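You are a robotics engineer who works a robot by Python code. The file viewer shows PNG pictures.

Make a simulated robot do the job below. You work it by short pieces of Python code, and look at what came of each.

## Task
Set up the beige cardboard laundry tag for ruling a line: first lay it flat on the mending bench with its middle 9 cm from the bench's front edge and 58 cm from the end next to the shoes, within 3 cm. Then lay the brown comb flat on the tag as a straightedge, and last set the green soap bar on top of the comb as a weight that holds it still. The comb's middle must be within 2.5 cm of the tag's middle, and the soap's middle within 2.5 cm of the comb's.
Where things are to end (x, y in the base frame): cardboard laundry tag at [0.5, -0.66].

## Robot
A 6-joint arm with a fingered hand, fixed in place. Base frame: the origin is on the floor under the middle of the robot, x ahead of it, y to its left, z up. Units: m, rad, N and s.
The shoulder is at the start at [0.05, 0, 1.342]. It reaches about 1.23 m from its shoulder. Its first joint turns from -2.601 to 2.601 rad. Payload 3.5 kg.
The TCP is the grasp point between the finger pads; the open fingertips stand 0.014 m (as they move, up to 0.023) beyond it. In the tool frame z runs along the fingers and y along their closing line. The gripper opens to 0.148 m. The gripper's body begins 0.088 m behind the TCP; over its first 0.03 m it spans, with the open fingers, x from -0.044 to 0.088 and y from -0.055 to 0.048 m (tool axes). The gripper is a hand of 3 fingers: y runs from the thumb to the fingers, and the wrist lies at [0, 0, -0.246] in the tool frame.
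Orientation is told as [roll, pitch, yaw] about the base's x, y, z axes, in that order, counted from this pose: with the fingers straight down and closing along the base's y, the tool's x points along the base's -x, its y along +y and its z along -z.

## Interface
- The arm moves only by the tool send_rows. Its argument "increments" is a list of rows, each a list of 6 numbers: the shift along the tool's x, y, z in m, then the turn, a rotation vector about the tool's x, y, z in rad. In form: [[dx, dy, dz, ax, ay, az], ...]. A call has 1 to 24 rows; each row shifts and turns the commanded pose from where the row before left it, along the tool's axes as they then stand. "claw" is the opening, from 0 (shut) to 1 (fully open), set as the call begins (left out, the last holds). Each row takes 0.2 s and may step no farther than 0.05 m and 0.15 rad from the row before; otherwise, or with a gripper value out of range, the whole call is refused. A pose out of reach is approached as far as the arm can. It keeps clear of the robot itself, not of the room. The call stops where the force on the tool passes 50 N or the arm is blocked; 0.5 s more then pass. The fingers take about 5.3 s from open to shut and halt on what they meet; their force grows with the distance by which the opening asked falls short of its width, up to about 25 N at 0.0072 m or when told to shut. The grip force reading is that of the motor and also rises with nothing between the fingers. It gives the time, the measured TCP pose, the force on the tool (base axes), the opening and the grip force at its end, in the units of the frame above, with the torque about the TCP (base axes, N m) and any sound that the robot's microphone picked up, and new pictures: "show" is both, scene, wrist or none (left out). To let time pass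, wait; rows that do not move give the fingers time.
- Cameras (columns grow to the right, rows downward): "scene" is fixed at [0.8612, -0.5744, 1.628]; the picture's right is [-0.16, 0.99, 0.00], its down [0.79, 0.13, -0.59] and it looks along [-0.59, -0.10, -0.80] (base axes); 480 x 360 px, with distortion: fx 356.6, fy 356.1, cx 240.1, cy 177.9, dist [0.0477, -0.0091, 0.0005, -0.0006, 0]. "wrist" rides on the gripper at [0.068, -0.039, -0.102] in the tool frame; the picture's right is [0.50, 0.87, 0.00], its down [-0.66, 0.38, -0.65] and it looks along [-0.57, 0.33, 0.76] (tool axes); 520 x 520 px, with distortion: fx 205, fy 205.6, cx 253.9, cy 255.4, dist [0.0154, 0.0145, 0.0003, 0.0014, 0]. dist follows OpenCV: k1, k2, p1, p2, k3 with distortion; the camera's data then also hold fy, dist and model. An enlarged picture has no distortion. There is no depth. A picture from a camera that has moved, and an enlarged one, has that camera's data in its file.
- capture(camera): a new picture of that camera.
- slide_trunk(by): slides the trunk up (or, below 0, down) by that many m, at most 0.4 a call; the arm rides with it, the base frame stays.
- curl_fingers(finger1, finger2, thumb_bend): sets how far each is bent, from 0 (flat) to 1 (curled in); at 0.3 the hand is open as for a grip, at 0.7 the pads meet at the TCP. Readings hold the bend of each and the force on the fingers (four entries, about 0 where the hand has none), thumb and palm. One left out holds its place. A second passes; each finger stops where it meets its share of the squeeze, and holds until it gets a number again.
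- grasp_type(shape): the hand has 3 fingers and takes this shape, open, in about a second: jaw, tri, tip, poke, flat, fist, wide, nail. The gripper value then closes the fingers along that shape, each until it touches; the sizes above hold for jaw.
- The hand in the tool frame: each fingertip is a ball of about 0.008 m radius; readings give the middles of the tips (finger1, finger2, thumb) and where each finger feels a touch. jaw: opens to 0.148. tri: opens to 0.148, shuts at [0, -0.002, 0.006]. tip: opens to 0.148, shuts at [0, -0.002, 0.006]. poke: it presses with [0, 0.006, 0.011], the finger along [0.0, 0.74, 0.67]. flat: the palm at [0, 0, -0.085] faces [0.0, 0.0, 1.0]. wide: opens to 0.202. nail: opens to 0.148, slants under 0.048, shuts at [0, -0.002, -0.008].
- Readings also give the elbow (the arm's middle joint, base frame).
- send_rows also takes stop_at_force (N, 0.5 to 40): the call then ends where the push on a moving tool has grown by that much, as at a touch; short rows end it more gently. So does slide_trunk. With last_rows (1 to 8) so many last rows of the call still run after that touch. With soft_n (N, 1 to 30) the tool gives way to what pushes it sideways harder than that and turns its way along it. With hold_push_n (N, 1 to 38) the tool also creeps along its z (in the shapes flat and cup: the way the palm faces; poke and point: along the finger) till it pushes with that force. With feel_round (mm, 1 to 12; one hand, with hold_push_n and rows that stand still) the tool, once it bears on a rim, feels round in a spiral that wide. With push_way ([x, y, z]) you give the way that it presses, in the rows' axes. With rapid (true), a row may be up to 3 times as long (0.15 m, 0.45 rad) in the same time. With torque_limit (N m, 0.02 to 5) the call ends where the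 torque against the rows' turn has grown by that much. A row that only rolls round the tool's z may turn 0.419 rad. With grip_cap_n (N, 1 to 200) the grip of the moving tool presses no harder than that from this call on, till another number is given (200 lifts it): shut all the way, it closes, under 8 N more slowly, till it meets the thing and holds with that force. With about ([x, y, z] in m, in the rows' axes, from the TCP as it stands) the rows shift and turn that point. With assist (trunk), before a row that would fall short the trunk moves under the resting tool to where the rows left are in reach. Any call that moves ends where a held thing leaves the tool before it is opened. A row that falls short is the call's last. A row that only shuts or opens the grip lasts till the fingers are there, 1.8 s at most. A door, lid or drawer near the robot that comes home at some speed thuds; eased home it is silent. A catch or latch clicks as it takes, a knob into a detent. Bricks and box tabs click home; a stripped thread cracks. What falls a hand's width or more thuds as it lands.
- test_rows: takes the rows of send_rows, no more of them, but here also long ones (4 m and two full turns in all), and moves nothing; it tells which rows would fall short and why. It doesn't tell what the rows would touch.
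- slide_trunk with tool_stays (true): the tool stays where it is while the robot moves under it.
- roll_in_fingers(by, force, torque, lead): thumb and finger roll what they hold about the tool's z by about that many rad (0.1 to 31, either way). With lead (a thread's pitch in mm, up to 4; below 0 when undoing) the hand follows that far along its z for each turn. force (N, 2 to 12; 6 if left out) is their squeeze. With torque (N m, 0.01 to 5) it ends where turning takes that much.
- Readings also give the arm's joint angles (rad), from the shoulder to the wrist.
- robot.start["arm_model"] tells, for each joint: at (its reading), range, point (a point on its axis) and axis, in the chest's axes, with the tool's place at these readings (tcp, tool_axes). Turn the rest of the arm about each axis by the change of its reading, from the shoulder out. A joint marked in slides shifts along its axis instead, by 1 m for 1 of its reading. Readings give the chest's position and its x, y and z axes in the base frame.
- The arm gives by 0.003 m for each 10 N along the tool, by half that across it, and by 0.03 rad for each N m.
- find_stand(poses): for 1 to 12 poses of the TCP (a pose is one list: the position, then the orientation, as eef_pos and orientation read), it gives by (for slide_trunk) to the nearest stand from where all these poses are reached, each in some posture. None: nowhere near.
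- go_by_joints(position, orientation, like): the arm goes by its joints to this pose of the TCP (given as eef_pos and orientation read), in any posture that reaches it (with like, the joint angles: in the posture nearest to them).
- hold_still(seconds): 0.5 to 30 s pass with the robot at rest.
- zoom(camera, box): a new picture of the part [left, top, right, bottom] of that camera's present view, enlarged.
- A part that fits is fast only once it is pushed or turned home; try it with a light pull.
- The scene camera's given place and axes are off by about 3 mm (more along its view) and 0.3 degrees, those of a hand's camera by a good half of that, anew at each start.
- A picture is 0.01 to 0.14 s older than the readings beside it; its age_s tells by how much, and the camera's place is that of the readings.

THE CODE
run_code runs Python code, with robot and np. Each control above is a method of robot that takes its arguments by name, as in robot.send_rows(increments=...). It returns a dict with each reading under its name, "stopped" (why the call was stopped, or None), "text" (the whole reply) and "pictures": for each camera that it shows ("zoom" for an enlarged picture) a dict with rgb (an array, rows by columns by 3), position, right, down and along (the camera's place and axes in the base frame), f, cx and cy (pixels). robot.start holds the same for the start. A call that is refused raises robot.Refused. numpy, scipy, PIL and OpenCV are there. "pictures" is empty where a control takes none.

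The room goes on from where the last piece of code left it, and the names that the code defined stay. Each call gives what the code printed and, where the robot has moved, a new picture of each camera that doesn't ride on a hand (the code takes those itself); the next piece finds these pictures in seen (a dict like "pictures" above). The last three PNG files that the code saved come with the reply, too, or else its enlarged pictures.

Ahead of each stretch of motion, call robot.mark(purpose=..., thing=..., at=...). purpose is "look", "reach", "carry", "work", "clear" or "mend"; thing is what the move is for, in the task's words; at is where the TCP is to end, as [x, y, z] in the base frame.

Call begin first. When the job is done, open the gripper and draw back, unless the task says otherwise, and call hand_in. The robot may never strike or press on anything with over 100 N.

Request:
begin()

```text
The code runs in /workdir/runs/start0.
clock: 0.0
eef_pos: [0.2915, -0.4824, 1.0957]
orientation: [-0.001, 0.0, 0.001]
contact_force: [0.1, 0.2, -0.2]
ft_torque: [0.01, 0.01, -0.02]
grip_width: 0.1481
grip_force: 0.1
shape: jaw
bend: [0.3, 0.3, 0.3]
finger forces: [0.1, 0.0, 0.1, 0.0, 0.0, 0.0]
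fingertips: [[0.0714, 0.0416, 0.0056], [-0.0706, 0.041, 0.006], [0.0002, -0.0822, 0.006]]
joint angles: [1.107, 0.0, 0.051, 0.051, 0.0, -1.571, -2.677]
elbow: [0.249, -0.3911, 1.3429]
trunk travel left (down, up): [-0.857, 0.113]
chest position: [-0.0006, 0.0009, 1.3417]
chest axes: [[1.0, 0.0004, 0.0], [-0.0004, 1.0, 0.0], [0.0, 0.0, 1.0]]
at 0 s; pictures: scene
```

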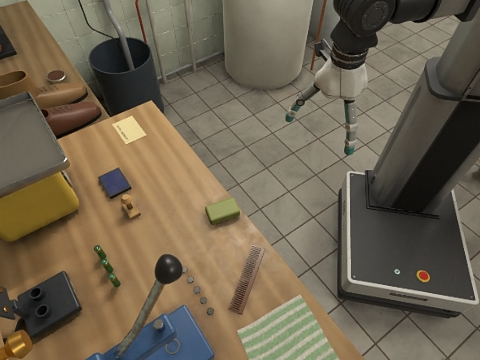

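```python
from PIL import Image
import json
print({k:(v if k not in('pictures',) else None) for k,v in robot.start.items()})
p=robot.start['pictures']['scene']
print({k:v for k,v in p.items() if k!='rgb'})
Image.fromarray(p['rgb']).resize((1440,1080),Image.LANCZOS).save('s.png')
w=robot.capture(camera='wrist')['pictures']['wrist']
print({k:v for k,v in w.items() if k!='rgb'})
Image.fromarray(w['rgb']).resize((1040,1040),Image.LANCZOS).save('w.png')
```

```text
{'stopped': None, 'text': 'clock: 0.0\neef_pos: [0.2915, -0.4824, 1.0957]\norientation: [-0.001, 0.0, 0.001]\ncontact_force: [0.1, 0.2, -0.2]\nft_torque: [0.01, 0.01, -0.02]\ngrip_width: 0.1481\ngrip_force: 0.1\nshape: jaw\nbend: [0.3, 0.3, 0.3]\nfinger forces: [0.1, 0.0, 0.1, 0.0, 0.0, 0.0]\nfingertips: [[0.0714, 0.0416, 0.0056], [-0.0706, 0.041, 0.006], [0.0002, -0.0822, 0.006]]\njoint angles: [1.107, 0.0, 0.051, 0.051, 0.0, -1.571, -2.677]\nelbow: [0.249, -0.3911, 1.3429]\ntrunk travel left (down, up): [-0.857, 0.113]\nchest position: [-0.0006, 0.0009, 1.3417]\nchest axes: [[1.0, 0.0004, 0.0], [-0.0004, 1.0, 0.0], [0.0, 0.0, 1.0]]', 'clock': 0.0, 'eef_pos': [0.2915, -0.4824, 1.0957], 'orientation': [-0.001, 0.0, 0.001], 'contact_force': [0.1, 0.2, -0.2], 'ft_torque': [0.01, 0.01, -0.02], 'grip_width': 0.1481, 'grip_force': 0.1, 'shape': 'jaw', 'bend': [0.3, 0.3, 0.3], 'finger forces': [0.1, 0.0, 0.1, 0.0, 0.0, 0.0], 'fingertips': [[0.0714, 0.0416, 0.0056], [-0.0706, 0.041, 0.006], [0.0002, -0.0822, 0.006]], 'joint angles': [1.107, 0.0, 0.051, 0.051, 0.0, -1.571, -2.677], 'elbow': [0.249, -0.3911, 1.3429], 'trunk travel left (down, up)': [-0.857, 0.113], 'chest position': [-0.0006, 0.0009, 1.3417], 'chest axes': [[1.0, 0.0004, 0.0], [-0.0004, 1.0, 0.0], [0.0, 0.0, 1.0]], 'pictures': None, 'arm_model': {'at': [1.10602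, 0.0, 0.04992, 0.04992, -0.00017, -1.5708, -2.67716], 'range': [[-2.56563, 2.56563], [0.0, 0.0], [0.0, 0.27925], [0.0, 0.27925], [-2.86234, 2.86234], [-2.00713, 2.00713], [-3.00197, 3.00197]], 'point': [[0.05, 0.0, -0.1099], [0.05, 0.0, 0.0001], [0.2158, -0.3306, 0.0001], [0.2471, -0.393, 0.0001], [0.2471, -0.393, 0.0001], [0.2919, -0.4824, 0.0001], [0.2919, -0.4824, -0.0649]], 'axis': [[0.0, 0.0, -1.0], [0.0, 0.0, 0.0], [0.4482, -0.8939, 0.0], [0.4482, -0.8939, 0.0], [0.4482, -0.8939, 0.0], [-0.8939, -0.4482, 0.0002], [-0.0001, -0.0002, -1.0]], 'slides': [False, False, True, True, False, False, False], 'tcp': [0.2919, -0.4824, -0.2456], 'tool_axes': [[-1.0, -0.0004, 0.0001], [-0.0004, 1.0, -0.0002], [-0.0001, -0.0002, -1.0]]}}
{'position': array([ 0.8612, -0.5744,  1.628 ]), 'right': array([-0.1649,  0.9863,  0.    ]), 'down': array([ 0.7932,  0.1326, -0.5943]), 'along': array([-0.5862, -0.098 , -0.8042]), 'f': 356.6, 'cx': 240.1, 'cy': 177.9, 'fy': 356.1, 'dist': array([ 0.0477, -0.0091,  0.0005, -0.0006,  0.    ]), 'model': 'radial', 'age_s': 0.12}
{'position': array([ 0.2236, -0.5219,  1.1977]), 'right': array([-4.998e-01,  8.661e-01, -3.000e-04]), 'down': array([0.6555, 0.3785, 0.6535]), 'along': array([ 0.5662,  0.3264, -0.7569]), 'f': 205.0, 'cx': 253.9, 'cy': 255.4, 'fy': 205.6, 'dist': array([0.0154, 0.0145, 0.0003, 0.0014, 0.    ]), 'model': 'radial', 'age_s': 0.135}
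at 0 s; pictures: s.png, w.png
```

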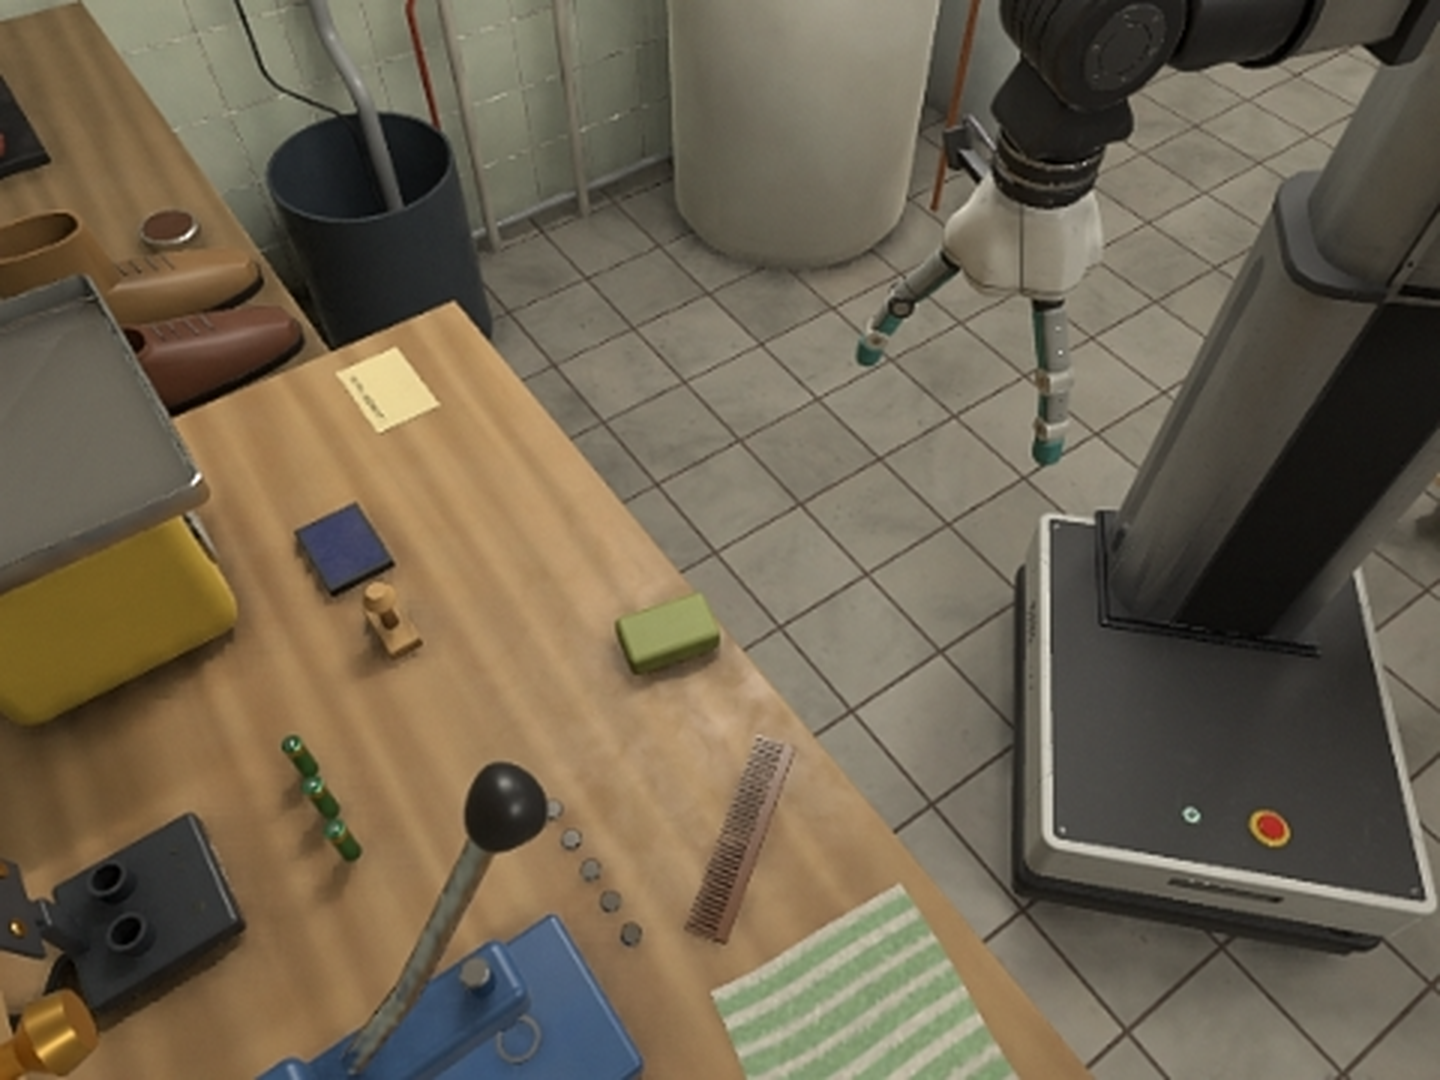

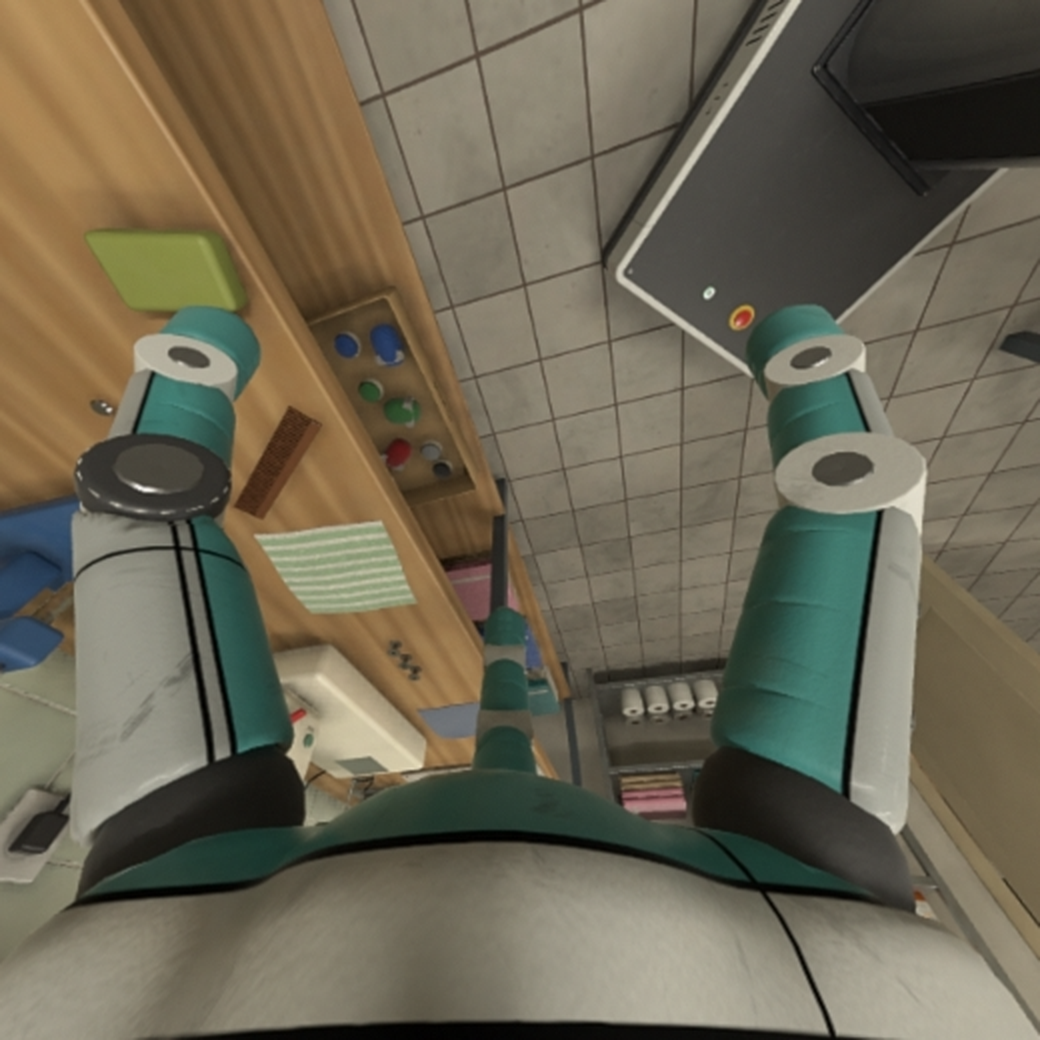

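```python
Z={}
for n,b in dict(tag=[100,100,160,160],soap=[192,182,252,242],comb=[205,236,287,318]).items():
    r=robot.zoom(camera='scene',box=b)
    z=r['pictures']['zoom']; Z[n]=z
    print(n,z['rgb'].shape,{k:v for k,v in z.items() if k!='rgb'})
    Image.fromarray(z['rgb']).resize((900,900),Image.LANCZOS).save(n+'.png')
```

```text
tag (358, 480, 3) {'position': array([ 0.8612, -0.5744,  1.628 ]), 'right': array([-0.1649,  0.9863,  0.    ]), 'down': array([ 0.7932,  0.1326, -0.5943]), 'along': array([-0.5862, -0.098 , -0.8042]), 'f': 2134.2, 'cx': 894.5, 'cy': 464.9, 'age_s': 0.12}
soap (358, 480, 3) {'position': array([ 0.8612, -0.5744,  1.628 ]), 'right': array([-0.1649,  0.9863,  0.    ]), 'down': array([ 0.7932,  0.1326, -0.5943]), 'along': array([-0.5862, -0.098 , -0.8042]), 'f': 2131.4, 'cx': 348.0, 'cy': -24.7, 'age_s': 0.12}
comb (358, 480, 3) {'position': array([ 0.8612, -0.5744,  1.628 ]), 'right': array([-0.1649,  0.9863,  0.    ]), 'down': array([ 0.7932,  0.1326, -0.5943]), 'along': array([-0.5862, -0.098 , -0.8042]), 'f': 1573.0, 'cx': 213.8, 'cy': -256.0, 'age_s': 0.12}
at 0 s; pictures: tag.png, soap.png, comb.png
```

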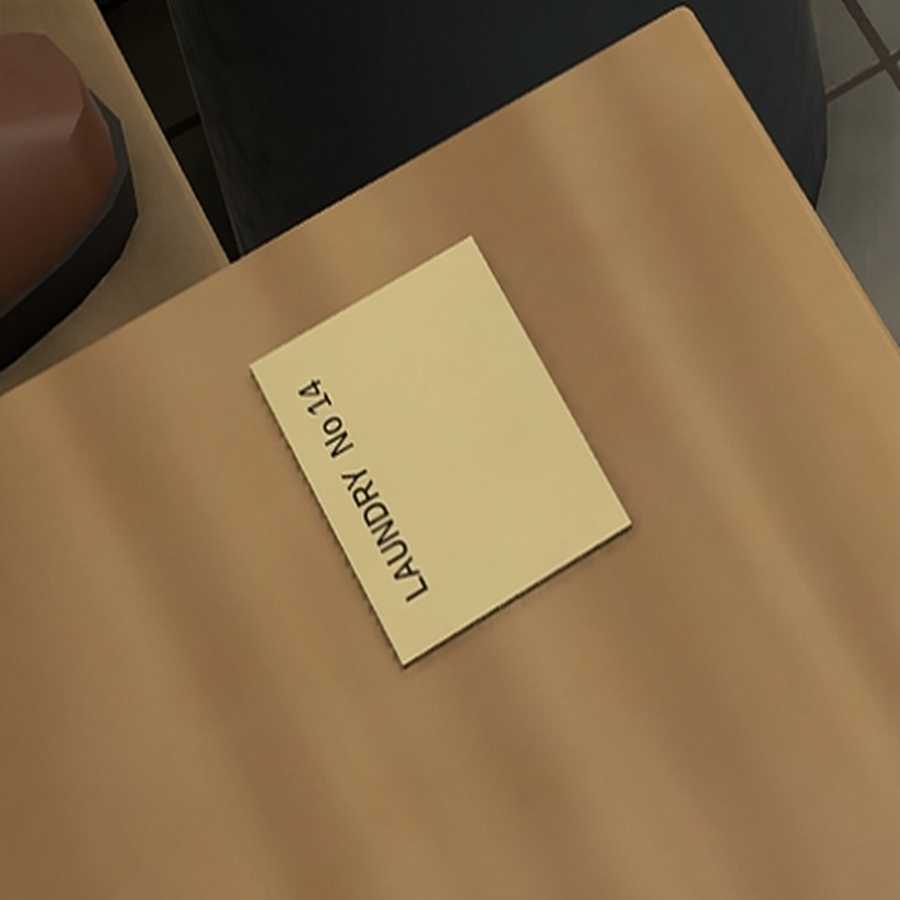

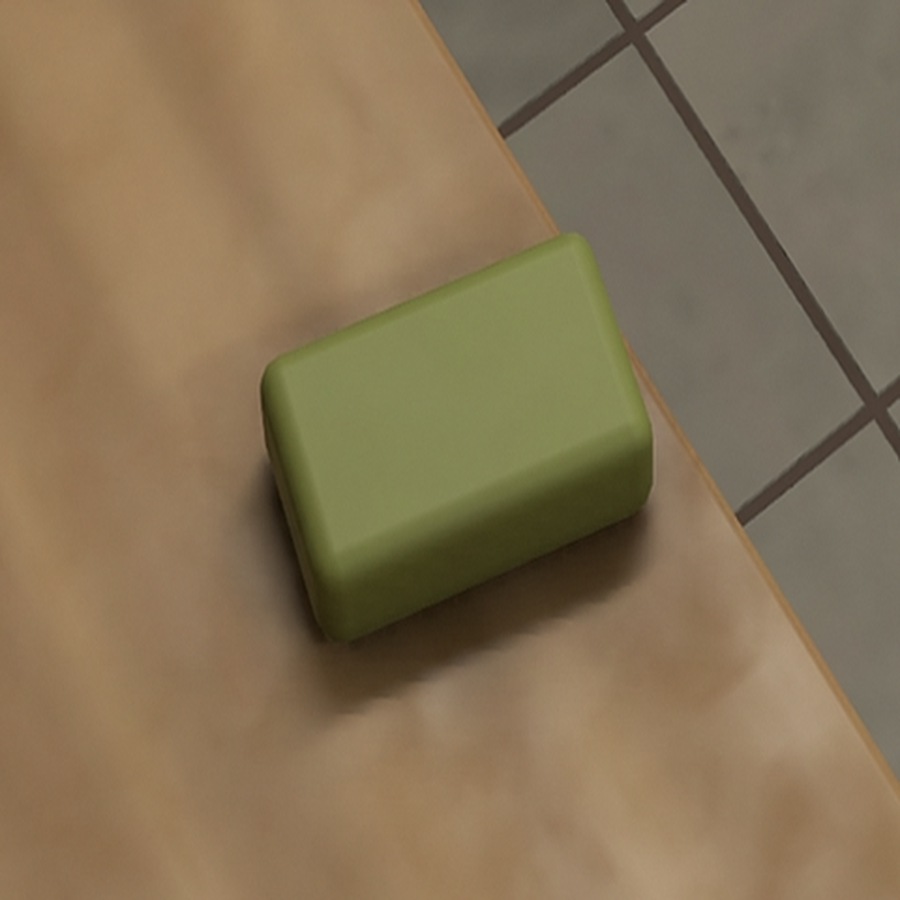

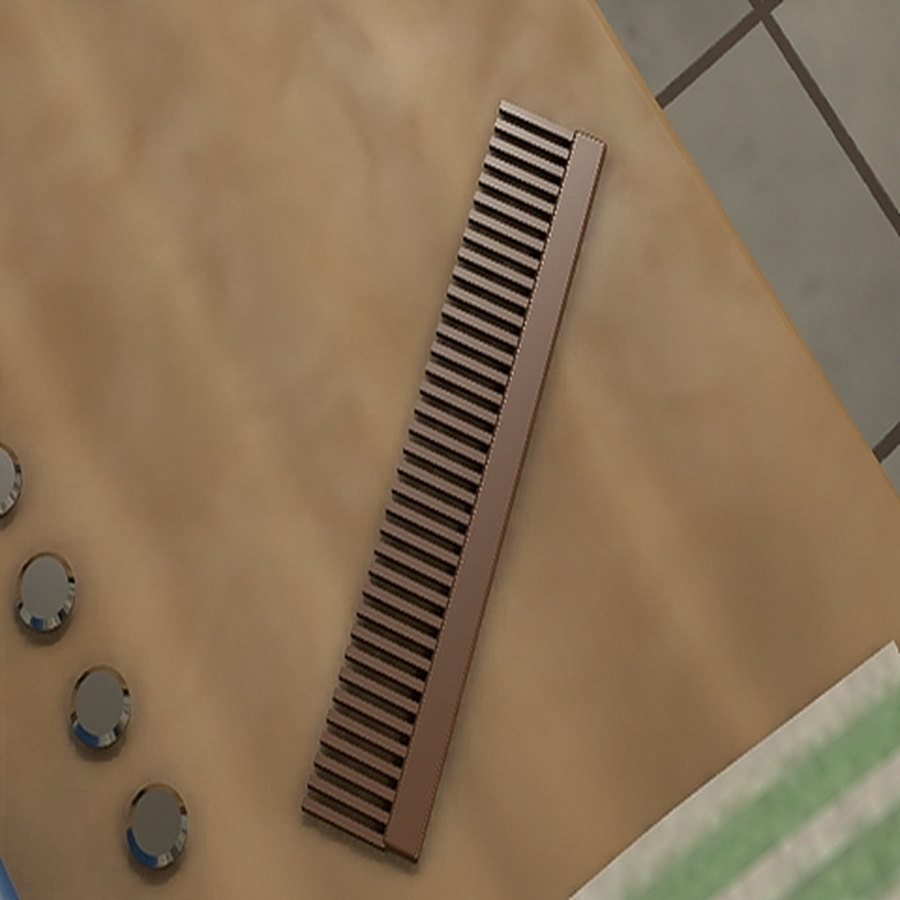

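```python
import cv2
def save(z,n,s=2):
    im=Image.fromarray(z['rgb']); im.resize((im.width*s,im.height*s),Image.LANCZOS).save(n+'.png')
for n,b in dict(wcomb=[100,190,200,290],wsoap=[30,90,140,200]).items():
    r=robot.zoom(camera='wrist',box=b)
    z=r['pictures']['zoom']; Z[n]=z
    print(n,z['rgb'].shape,{k:v for k,v in z.items() if k!='rgb'})
    save(z,n)
save(Z['comb'],'comb',3)
```

```text
wcomb (520, 520, 3) {'position': array([ 0.2236, -0.5219,  1.1977]), 'right': array([-4.998e-01,  8.661e-01, -3.000e-04]), 'down': array([0.6555, 0.3785, 0.6535]), 'along': array([ 0.5662,  0.3264, -0.7569]), 'f': 1070.9, 'cx': 798.7, 'cy': 339.7, 'age_s': 0.135}
wsoap (520, 520, 3) {'position': array([ 0.2236, -0.5219,  1.1977]), 'right': array([-4.998e-01,  8.661e-01, -3.000e-04]), 'down': array([0.6555, 0.3785, 0.6535]), 'along': array([ 0.5662,  0.3264, -0.7569]), 'f': 990.2, 'cx': 1052.2, 'cy': 778.1, 'age_s': 0.135}
at 0 s; pictures: wcomb.png, wsoap.png, comb.png
```

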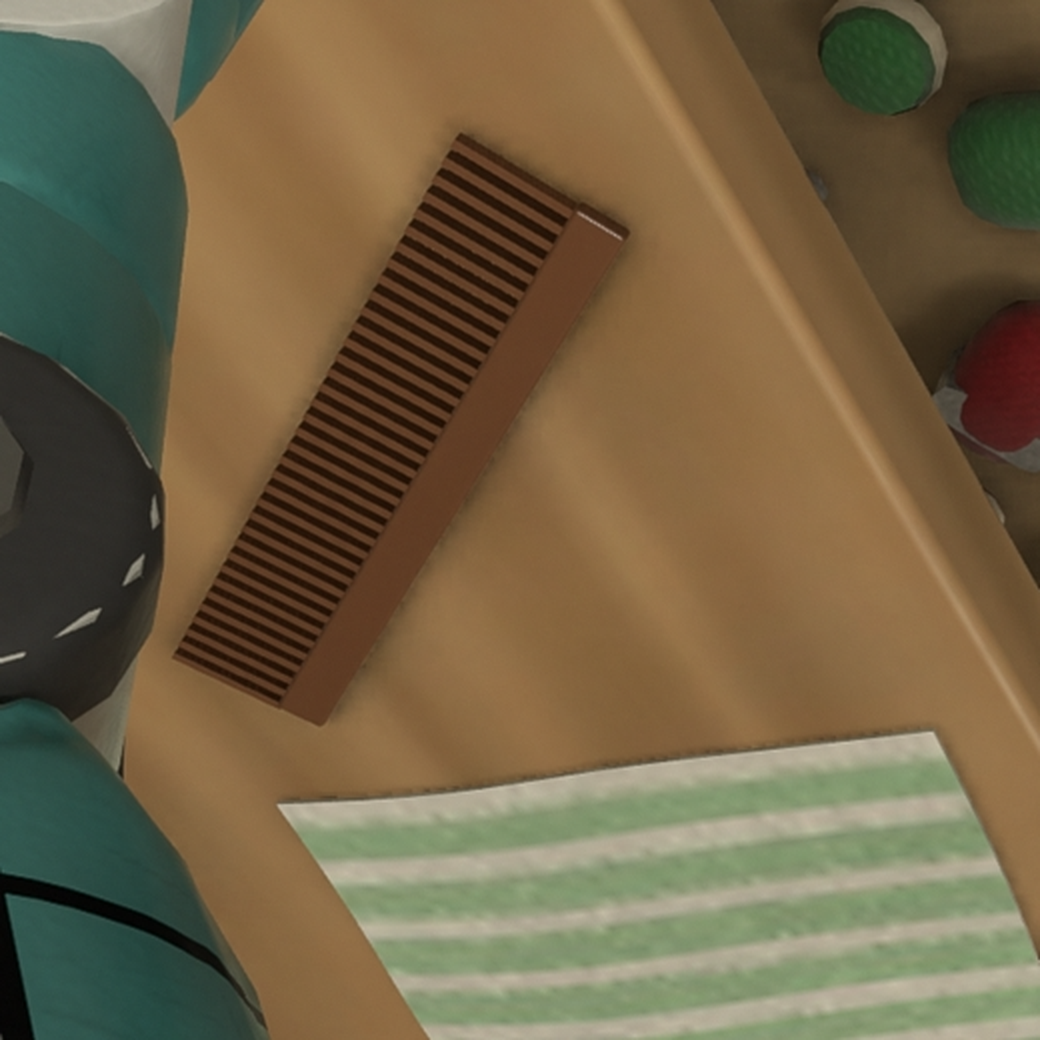

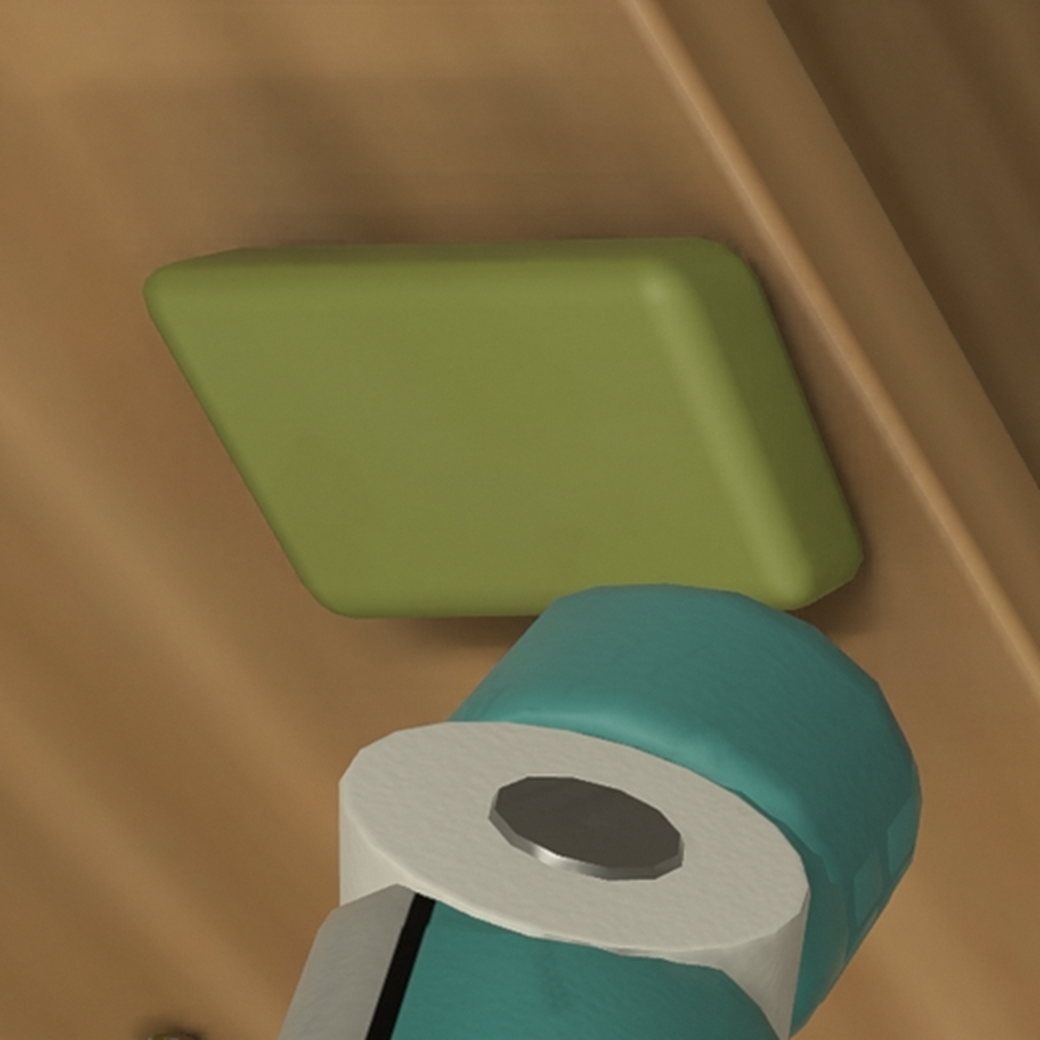

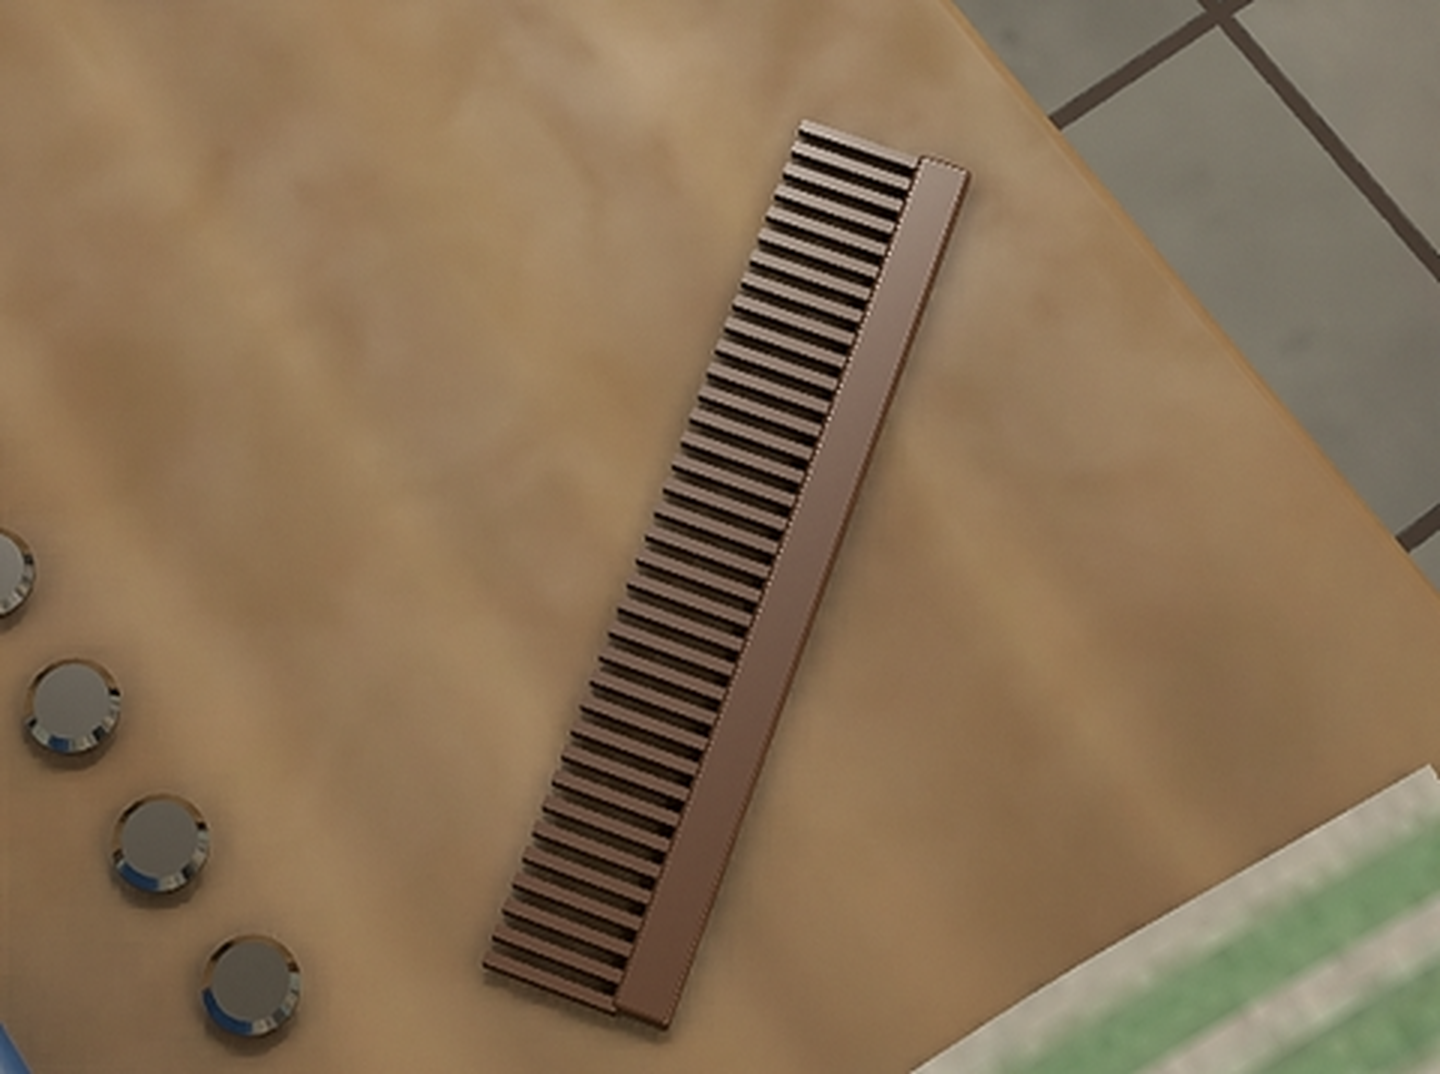

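```python
np.set_printoptions(precision=4,suppress=True)
def ray(c,u,v):
    if 'dist' in c:
        K=np.array([[c['f'],0,c['cx']],[0,c.get('fy',c['f']),c['cy']],[0,0,1]])
        x,y=cv2.undistortPoints(np.array([[[u,v]]],float),K,np.array(c['dist']))[0,0]
    else:
        x=(u-c['cx'])/c['f'];y=(v-c['cy'])/c['f']
    d=x*np.array(c['right'])+y*np.array(c['down'])+np.array(c['along'])
    return np.array(c['position']),d/np.linalg.norm(d)
def rs(c,u,v,s): # pixel of an s-times upscaled picture
    sx,sy=(s,s) if np.isscalar(s) else s
    return ray(c,(u+.5)/sx-.5,(v+.5)/sy-.5)
def onz(r,z): o,d=r; return o+d*(z-o[2])/d[2]
def tri(*rr):
    A=np.zeros((3,3));b=np.zeros(3)
    for o,d in rr:
        M=np.eye(3)-np.outer(d,d);A+=M;b+=M@o
    p=np.linalg.solve(A,b)
    return p,[round(float(np.linalg.norm(np.cross(p-o,d))),4) for o,d in rr]
def proj(c,p):
    q=np.array(p)-c['position'];x=q@c['right']/(q@c['along']);y=q@c['down']/(q@c['along'])
    if 'dist' in c:
        k1,k2,p1,p2,k3=c['dist'];r2=x*x+y*y;k=1+k1*r2+k2*r2*r2+k3*r2**3
        x,y=x*k+2*p1*x*y+p2*(r2+2*x*x),y*k+p1*(r2+2*y*y)+2*p2*x*y
    return np.array([c['f']*x+c['cx'],c.get('fy',c['f'])*y+c['cy']])
pairs=[((968,173),(624,240)),((922,158),(579,212)),((803,121),(459,137)),((667,1022),(322,726)),((485,961),(174,657)),((1431,766),(935,732))]
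for a,b in pairs: print(tri(rs(Z['comb'],*a,3),rs(Z['wcomb'],*b,2)))
S9=(900/480,900/358)
print('soap')
for a,b in [((570,252),(655,290)),((283,372),(180,295)),((337,548),(345,595)),((627,420),(780,580))]:
    print(tri(rs(Z['soap'],*a,S9),rs(Z['wsoap'],*b,2)))
```

```text
(array([ 0.4866, -0.5786,  0.8422]), [0.0012, 0.0012])
(array([ 0.485 , -0.5872,  0.842 ]), [0.0012, 0.0012])
(array([ 0.4809, -0.6095,  0.8414]), [0.0012, 0.0012])
(array([ 0.6428, -0.6077,  0.8432]), [0.0008, 0.0008])
(array([ 0.6379, -0.6387,  0.8428]), [0.001, 0.001])
(array([ 0.5797, -0.4884,  0.8397]), [0.0009, 0.0009])
soap
(array([ 0.3705, -0.6772,  0.8619]), [0.0018, 0.0018])
(array([ 0.4051, -0.7363,  0.8625]), [0.0016, 0.0016])
(array([ 0.4382, -0.7157,  0.8648]), [0.0005, 0.0005])
(array([ 0.4026, -0.6575,  0.8632]), [0.0007, 0.0007])
at 0 s; pictures: none, as the robot has not moved
```

```python
H=0.838
tagc=np.array([onz(rs(Z['tag'],*a,S9),H+.002) for a in [(471,236),(631,522),(403,664),(250,366)]])
print(tagc,tagc.mean(0),[np.linalg.norm(tagc[i]-tagc[i-1]) for i in range(4)])
corner=onz(rs(Z['tag'],688,3,S9),H); e1=onz(rs(Z['tag'],0,394,S9),H); f1=onz(rs(Z['comb'],1440,585,3),H); f0=onz(rs(Z['soap'],420,0,S9),H)
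print(corner,e1,f0,f1)
u=(f1-corner)/np.linalg.norm(f1-corner); v=(e1-corner)/np.linalg.norm(e1-corner)
print(u,v,u@v,np.degrees(np.arctan2(u[1],u[0])))
print('target',corner+.58*u+.09*v)
print('tag in bench', (tagc-corner)@u,(tagc-corner)@v)
def topmap(c,z,x0,x1,y0,y1,res=0.001):
    xs=np.arange(x0,x1,res);ys=np.arange(y1,y0,-res)
    X,Y=np.meshgrid(xs,ys);P=np.stack([X,Y,np.full_like(X,z)],-1)
    uv=proj(c,P)
    return cv2.remap(c['rgb'],uv[0].astype(np.float32),uv[1].astype(np.float32),cv2.INTER_CUBIC)
m=topmap(robot.start['pictures']['scene'],H,-0.1,1.0,-1.4,-0.3).copy()
for x in np.arange(-0.1,1.0,.1):
    cv2.line(m,(int(round((x+.1)*1000)),0),(int(round((x+.1)*1000)),1100),(255,255,255),1);cv2.putText(m,'%.1f'%x,(int((x+.1)*1000)+2,15),0,.5,(255,0,0),1)
for y in np.arange(-1.4,-.3,.1):
    cv2.line(m,(0,int(round((-.3-y)*1000))),(1100,int(round((-.3-y)*1000))),(255,255,255),1);cv2.putText(m,'%.1f'%y,(2,int((-.3-y)*1000)-2),0,.5,(255,0,0),1)
cv2.circle(m,(600,360),30,(255,0,0),2)
Image.fromarray(m).save('map.png')
```

```text
[[ 0.1028 -1.0449  0.84  ]
 [ 0.174  -0.9746  0.84  ]
 [ 0.2204 -1.0216  0.84  ]
 [ 0.1493 -1.0919  0.84  ]] [ 0.1616 -1.0333  0.84  ] [np.float64(0.06610210871193546), np.float64(0.10011024798059956), np.float64(0.06613588105697582), np.float64(0.10003803087595244)]
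[ 0.021  -1.0083  0.838 ] [ 0.1664 -1.158   0.838 ] [ 0.3084 -0.7244  0.838 ] [ 0.5476 -0.4879  0.838 ]
[0.7113 0.7029 0.    ] [ 0.6967 -0.7173 -0.    ] -0.008646698594785934 44.66166623338332
target [ 0.4963 -0.6652  0.838 ]
tag in bench [0.0324 0.1325 0.1325 0.0324] [0.0833 0.0824 0.1485 0.1494]
at 0 s; pictures: map.png
```

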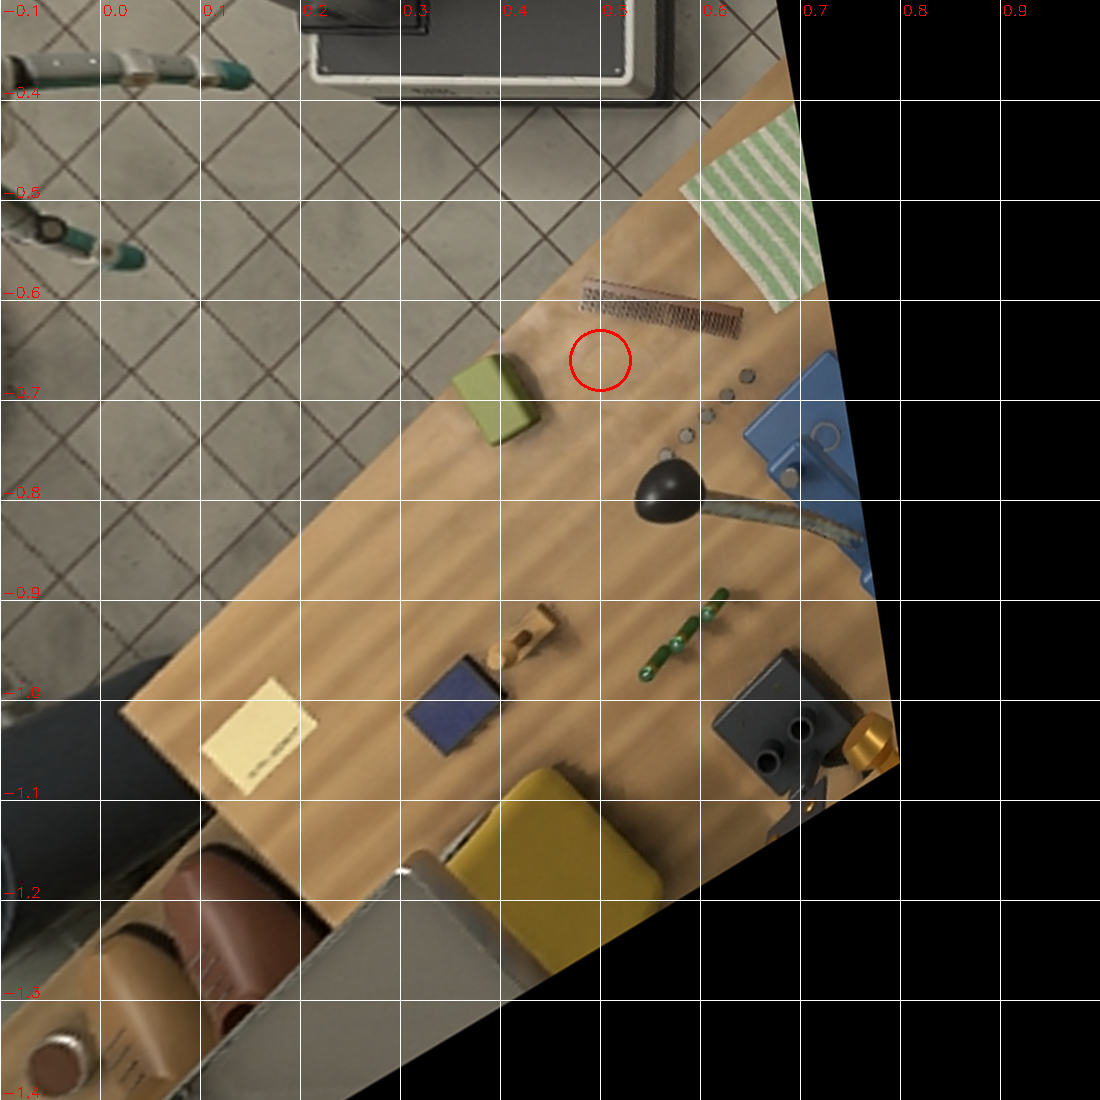

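```python
from scipy.spatial.transform import Rotation as Rot
R0=np.diag([-1.,1,-1])
def Rof(o): return Rot.from_euler('xyz',o).as_matrix()@R0
def oof(R): return Rot.from_matrix(R@R0.T).as_euler('xyz')
def rows_between(poses,p,R):
    rows=[]
    for q,Q in poses:
        rows.append([float(x) for x in np.r_[R.T@(q-p),Rot.from_matrix(R.T@Q).as_rotvec()]]);p,R=q,Q
    return rows
st=robot.start
p0=np.array(st['eef_pos']);Rs=Rof(st['orientation'])
for lean in (0,8,12,15):
    Q=Rof([np.radians(-lean),0,np.radians(-10)])
    q=np.array([0.1616,-1.0333,0.848])-Q@np.array([0,0.0175,0.014])
    print(lean,Q[:,2],q,robot.test_rows(increments=rows_between([(q,Q)],p0,Rs))['text'])
for n,b in dict(f1=[270,90,320,130],f2=[325,125,375,165]).items():
    z=robot.zoom(camera='scene',box=b)['pictures']['zoom'];save(z,n)
z=robot.zoom(camera='wrist',box=[210,285,300,375])['pictures']['zoom'];save(z,'f3')
```

```text
0 [ 0.  0. -1.] [ 0.1586 -1.0505  0.862 ] would fall short: row 1 (row 1: the arm can't take that pose from this posture; short by 0.626 m and 0.175 rad; no clear posture reaches the last pose from here; with assist the robot looks for a place from which the rows are in reach)
fingertips at the last pose, as now bent (base frame): [[0.096, -0.998, 0.856], [0.236, -1.022, 0.856], [0.144, -1.131, 0.856]]
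8 [-0.0242 -0.1371 -0.9903] [ 0.1589 -1.0484  0.8643] would fall short: row 1 (row 1: the arm can't take that pose from this posture; short by 0.623 m and 0.227 rad; no clear posture reaches the last pose from here; with assist the robot looks for a place from which the rows are in reach)
fingertips at the last pose, as now bent (base frame): [[0.096, -0.997, 0.853], [0.236, -1.021, 0.853], [0.145, -1.129, 0.87]]
12 [-0.0361 -0.2048 -0.9781] [ 0.1591 -1.0473  0.8653] would fall short: row 1 (row 1: the arm can't take that pose from this posture; short by 0.622 m and 0.262 rad; no clear posture reaches the last pose from here; with assist the robot looks for a place from which the rows are in reach)
fingertips at the last pose, as now bent (base frame): [[0.096, -0.996, 0.851], [0.236, -1.021, 0.851], [0.145, -1.127, 0.876]]
15 [-0.0449 -0.2549 -0.9659] [ 0.1593 -1.0464  0.8661] would fall short: row 1 (row 1: the arm can't take that pose from this posture; short by 0.62 m and 0.314 rad; no clear posture reaches the last pose from here; with assist the robot looks for a place from which the rows are in reach)
fingertips at the last pose, as now bent (base frame): [[0.096, -0.996, 0.85], [0.236, -1.021, 0.85], [0.145, -1.126, 0.881]]
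at 0 s; pictures: scene, f1.png, f2.png, f3.png
```

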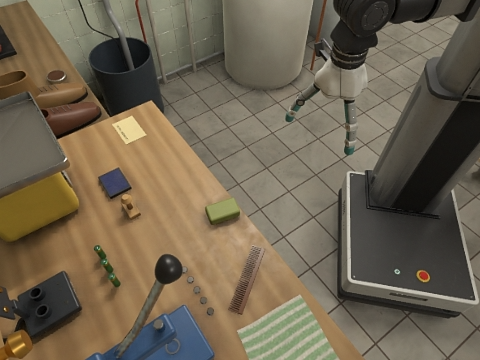

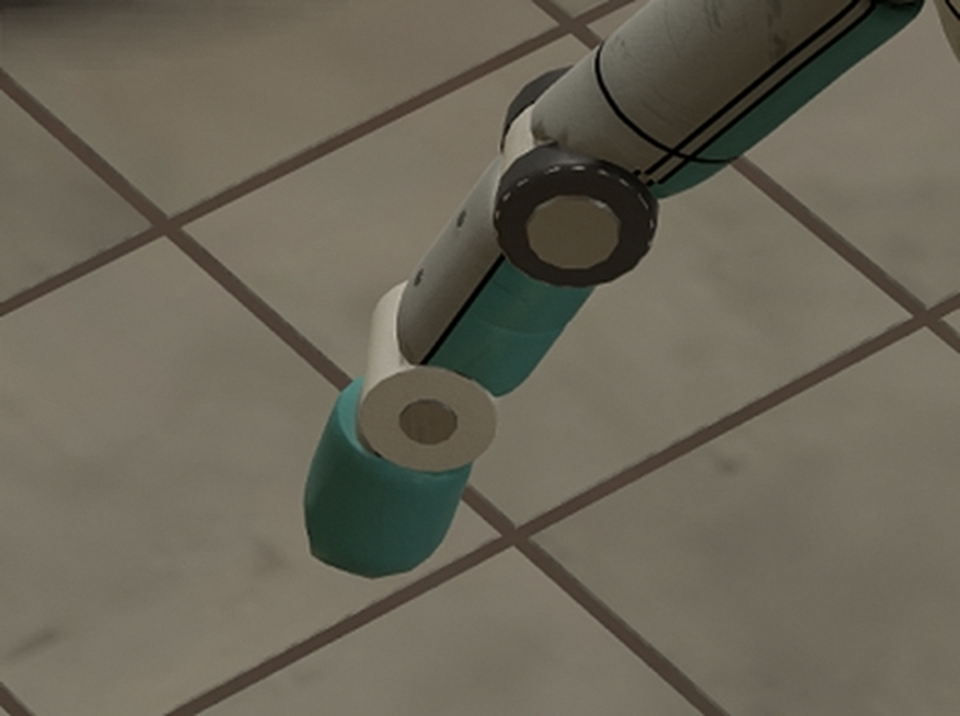

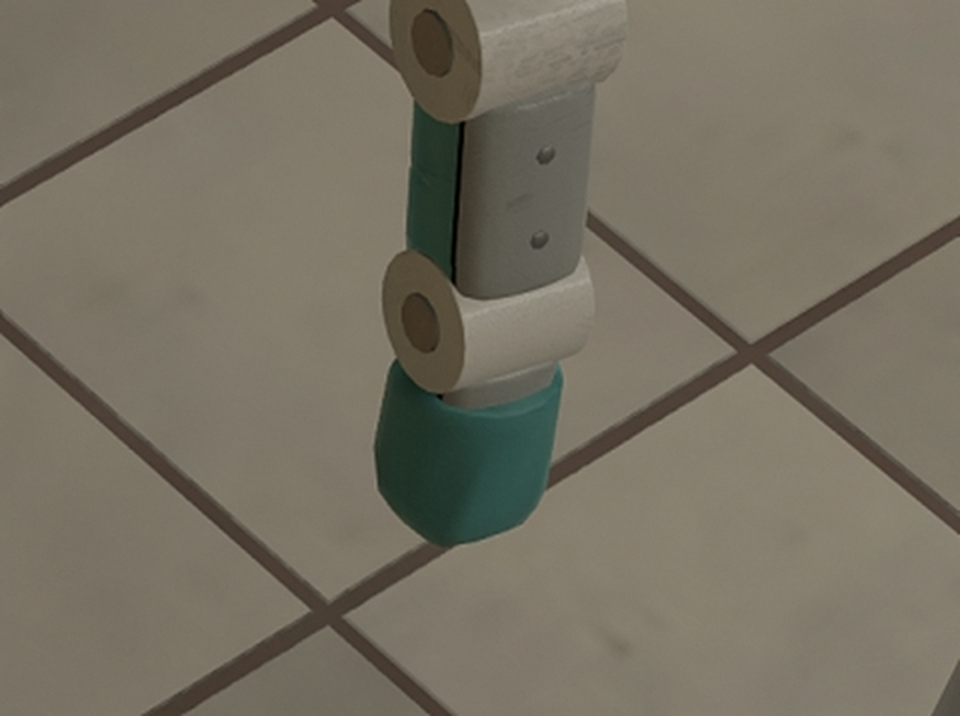

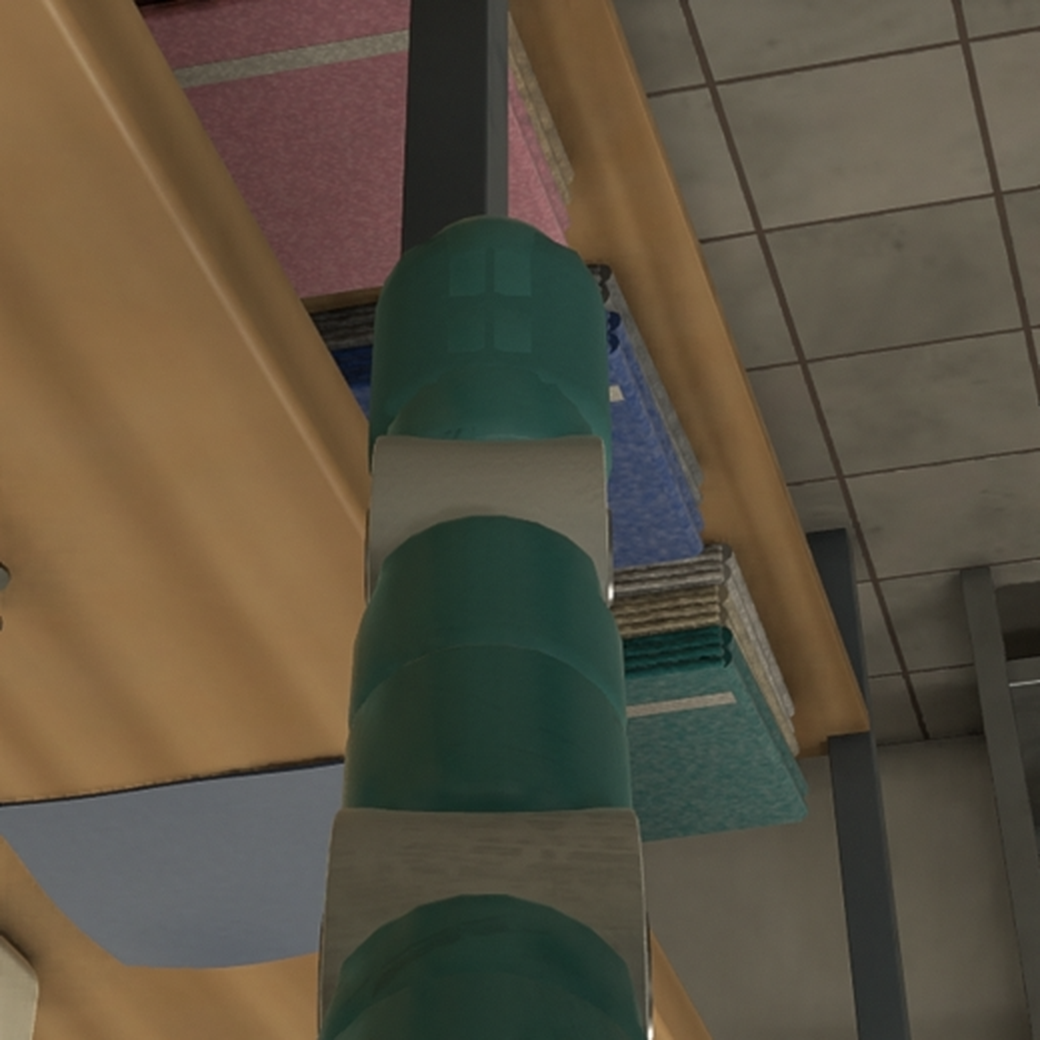

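```python
def T(poses): 
    t=robot.test_rows(increments=rows_between(poses,p0,Rs))['text']; return t.split('\n')[0]
print('down',T([(p0+[0,0,-.03*i],Rs) for i in range(1,9)]))
az=np.radians(-80)
print('out',T([(np.array([.05+r*np.cos(az),r*np.sin(az),p0[2]]),Rof([0,0,-.3])) for r in np.arange(.86,1.1,.02)]))
for lean in (0,8,12,15,20,25,30):
    Q=Rof([np.radians(-lean),0,np.radians(-15)])
    q=np.array([0.1616,-1.0333,0.848])-Q@np.array([0,0.0175,0.014])
    r=robot.find_stand(poses=[[float(x) for x in np.r_[q,oof(Q)]]])
    print(lean,np.linalg.norm((q-.246*Q[:,2])[:2]-[.05,0]),r['text'],'|',T([(q,Q)]))
```

```text
down would fall short: row 1, 2, 3, 4, 5, 6, 7, 8 (row 1: the arm can't take that pose from this posture; short by 0.03 m and 0.0 rad; no clear posture reaches the last pose from here; with assist the robot looks for a place from which the rows are in reach)
out would fall short: row 8, 9, 10, 11, 12, 13 (row 8: joint 2, 3 at its end (1 is at the shoulder); short by 0.008 m and 0.0 rad; no clear posture reaches the last pose from here; with assist the robot looks for a place from which the rows are in reach)
0 1.0556476416307132 by: None | would fall short: row 1 (row 1: the arm can't take that pose from this posture; short by 0.626 m and 0.262 rad; no clear posture reaches the last pose from here; with assist the robot looks for a place from which the rows are in reach)
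8 1.0217482899899442 by: None | would fall short: row 1 (row 1: the arm can't take that pose from this posture; short by 0.623 m and 0.297 rad; no clear posture reaches the last pose from here; with assist the robot looks for a place from which the rows are in reach)
12 1.0049497585740703 by: None | would fall short: row 1 (row 1: the arm can't take that pose from this posture; short by 0.622 m and 0.332 rad; no clear posture reaches the last pose from here; with assist the robot looks for a place from which the rows are in reach)
15 0.9924854176491031 by: None | would fall short: row 1 (row 1: the arm can't take that pose from this posture; short by 0.621 m and 0.384 rad; no clear posture reaches the last pose from here; with assist the robot looks for a place from which the rows are in reach)
20 0.9720696761629161 by: None | would fall short: row 1 (row 1: the arm can't take that pose from this posture; short by 0.619 m and 0.436 rad; no clear posture reaches the last pose from here; with assist the robot looks for a place from which the rows are in reach)
25 0.9522357387270484 by: None | would fall short: row 1 (row 1: the arm can't take that pose from this posture; short by 0.617 m and 0.506 rad; the last pose is in reach with the trunk moved by -0.25 m; with assist the robot looks for a place from which the rows are in reach)
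30 0.9331325946083786 by: None | would fall short: row 1 (row 1: the arm can't take that pose from this posture; short by 0.615 m and 0.576 rad; no clear posture reaches the last pose from here; with assist the robot looks for a place from which the rows are in reach)
at 0 s; pictures: scene
```

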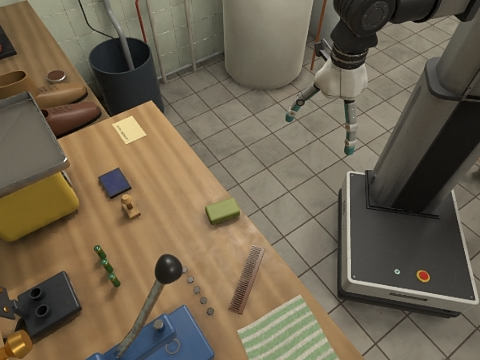

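```python
for s in (-.001,-.002,-.005,.001,.005,.02):
    print(s,T([(p0+[0,0,s*i],Rs) for i in range(1,21)]))
print('tilt about TCP',T([(p0,Rof([-.03*i,0,0])) for i in range(1,21)]))
w0=p0-.2457*Rs[:,2]
print('tilt about wrist',T([(w0+.2457*Rof([-.03*i,0,0])[:,2],Rof([-.03*i,0,0])) for i in range(1,21)]))
for z in (1.0957,1.09,1.08,1.07,1.06,1.05,1.0457,.87,.86,.85,.8457):
    print(z,robot.find_stand(poses=[[.5,-.66,z,0,0,-.3]])['text'])
print([m for m in dir(robot) if not m.startswith('_')])
```

```text
-0.001 would fall short: row 3, 6 (row 3: the arm can't take that pose from this posture; short by 0.003 m and 0.0 rad; no clear posture reaches the last pose from here; with assist the robot looks for a place from which the rows are in reach)
-0.002 would fall short: row 2, 4, 6, 8, 10, 12, 14, 16, 18, 20 (row 2: the arm can't take that pose from this posture; short by 0.004 m and 0.0 rad; no clear posture reaches the last pose from here; with assist the robot looks for a place from which the rows are in reach)
-0.005 would fall short: row 1, 2, 3, 4, 5, 6, 7, 8, 9, 10, 11, 12, 13, 14, 15, 16, 17, 18, 19, 20 (row 1: the arm can't take that pose from this posture; short by 0.005 m and 0.0 rad; the last pose is in reach with the trunk moved by -0.1 m; with assist the robot looks for a place from which the rows are in reach)
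0.001 would fall short: row 9, 12, 15, 18 (row 9: the arm can't take that pose from this posture; short by 0.003 m and 0.0 rad; no clear posture reaches the last pose from here; with assist the robot looks for a place from which the rows are in reach)
0.005 would fall short: row 1, 2, 3, 4, 5, 6, 7, 8, 9, 10, 11, 12, 13, 14, 15, 16, 17, 18, 19, 20 (row 1: the arm can't take that pose from this posture; short by 0.005 m and 0.0 rad; the last pose is in reach with the trunk moved by 0.1 m; with assist the robot looks for a place from which the rows are in reach)
0.02 would fall short: row 1, 2, 3, 4, 5, 6, 7, 8, 9, 10, 11, 12, 13, 14, 15, 16, 17, 18, 19, 20 (row 1: the arm can't take that pose from this posture; short by 0.02 m and 0.0 rad; no clear posture reaches the last pose from here; with assist the robot looks for a place from which the rows are in reach)
tilt about TCP every row is in reach
tilt about wrist every row is in reach
1.0957 by: 0.0
1.09 by: None
1.08 by: None
1.07 by: None
1.06 by: None
1.05 by: None
1.0457 by: None
0.87 by: None
0.86 by: None
0.85 by: None
0.8457 by: None
['Refused', 'start']
at 0 s; pictures: scene
```

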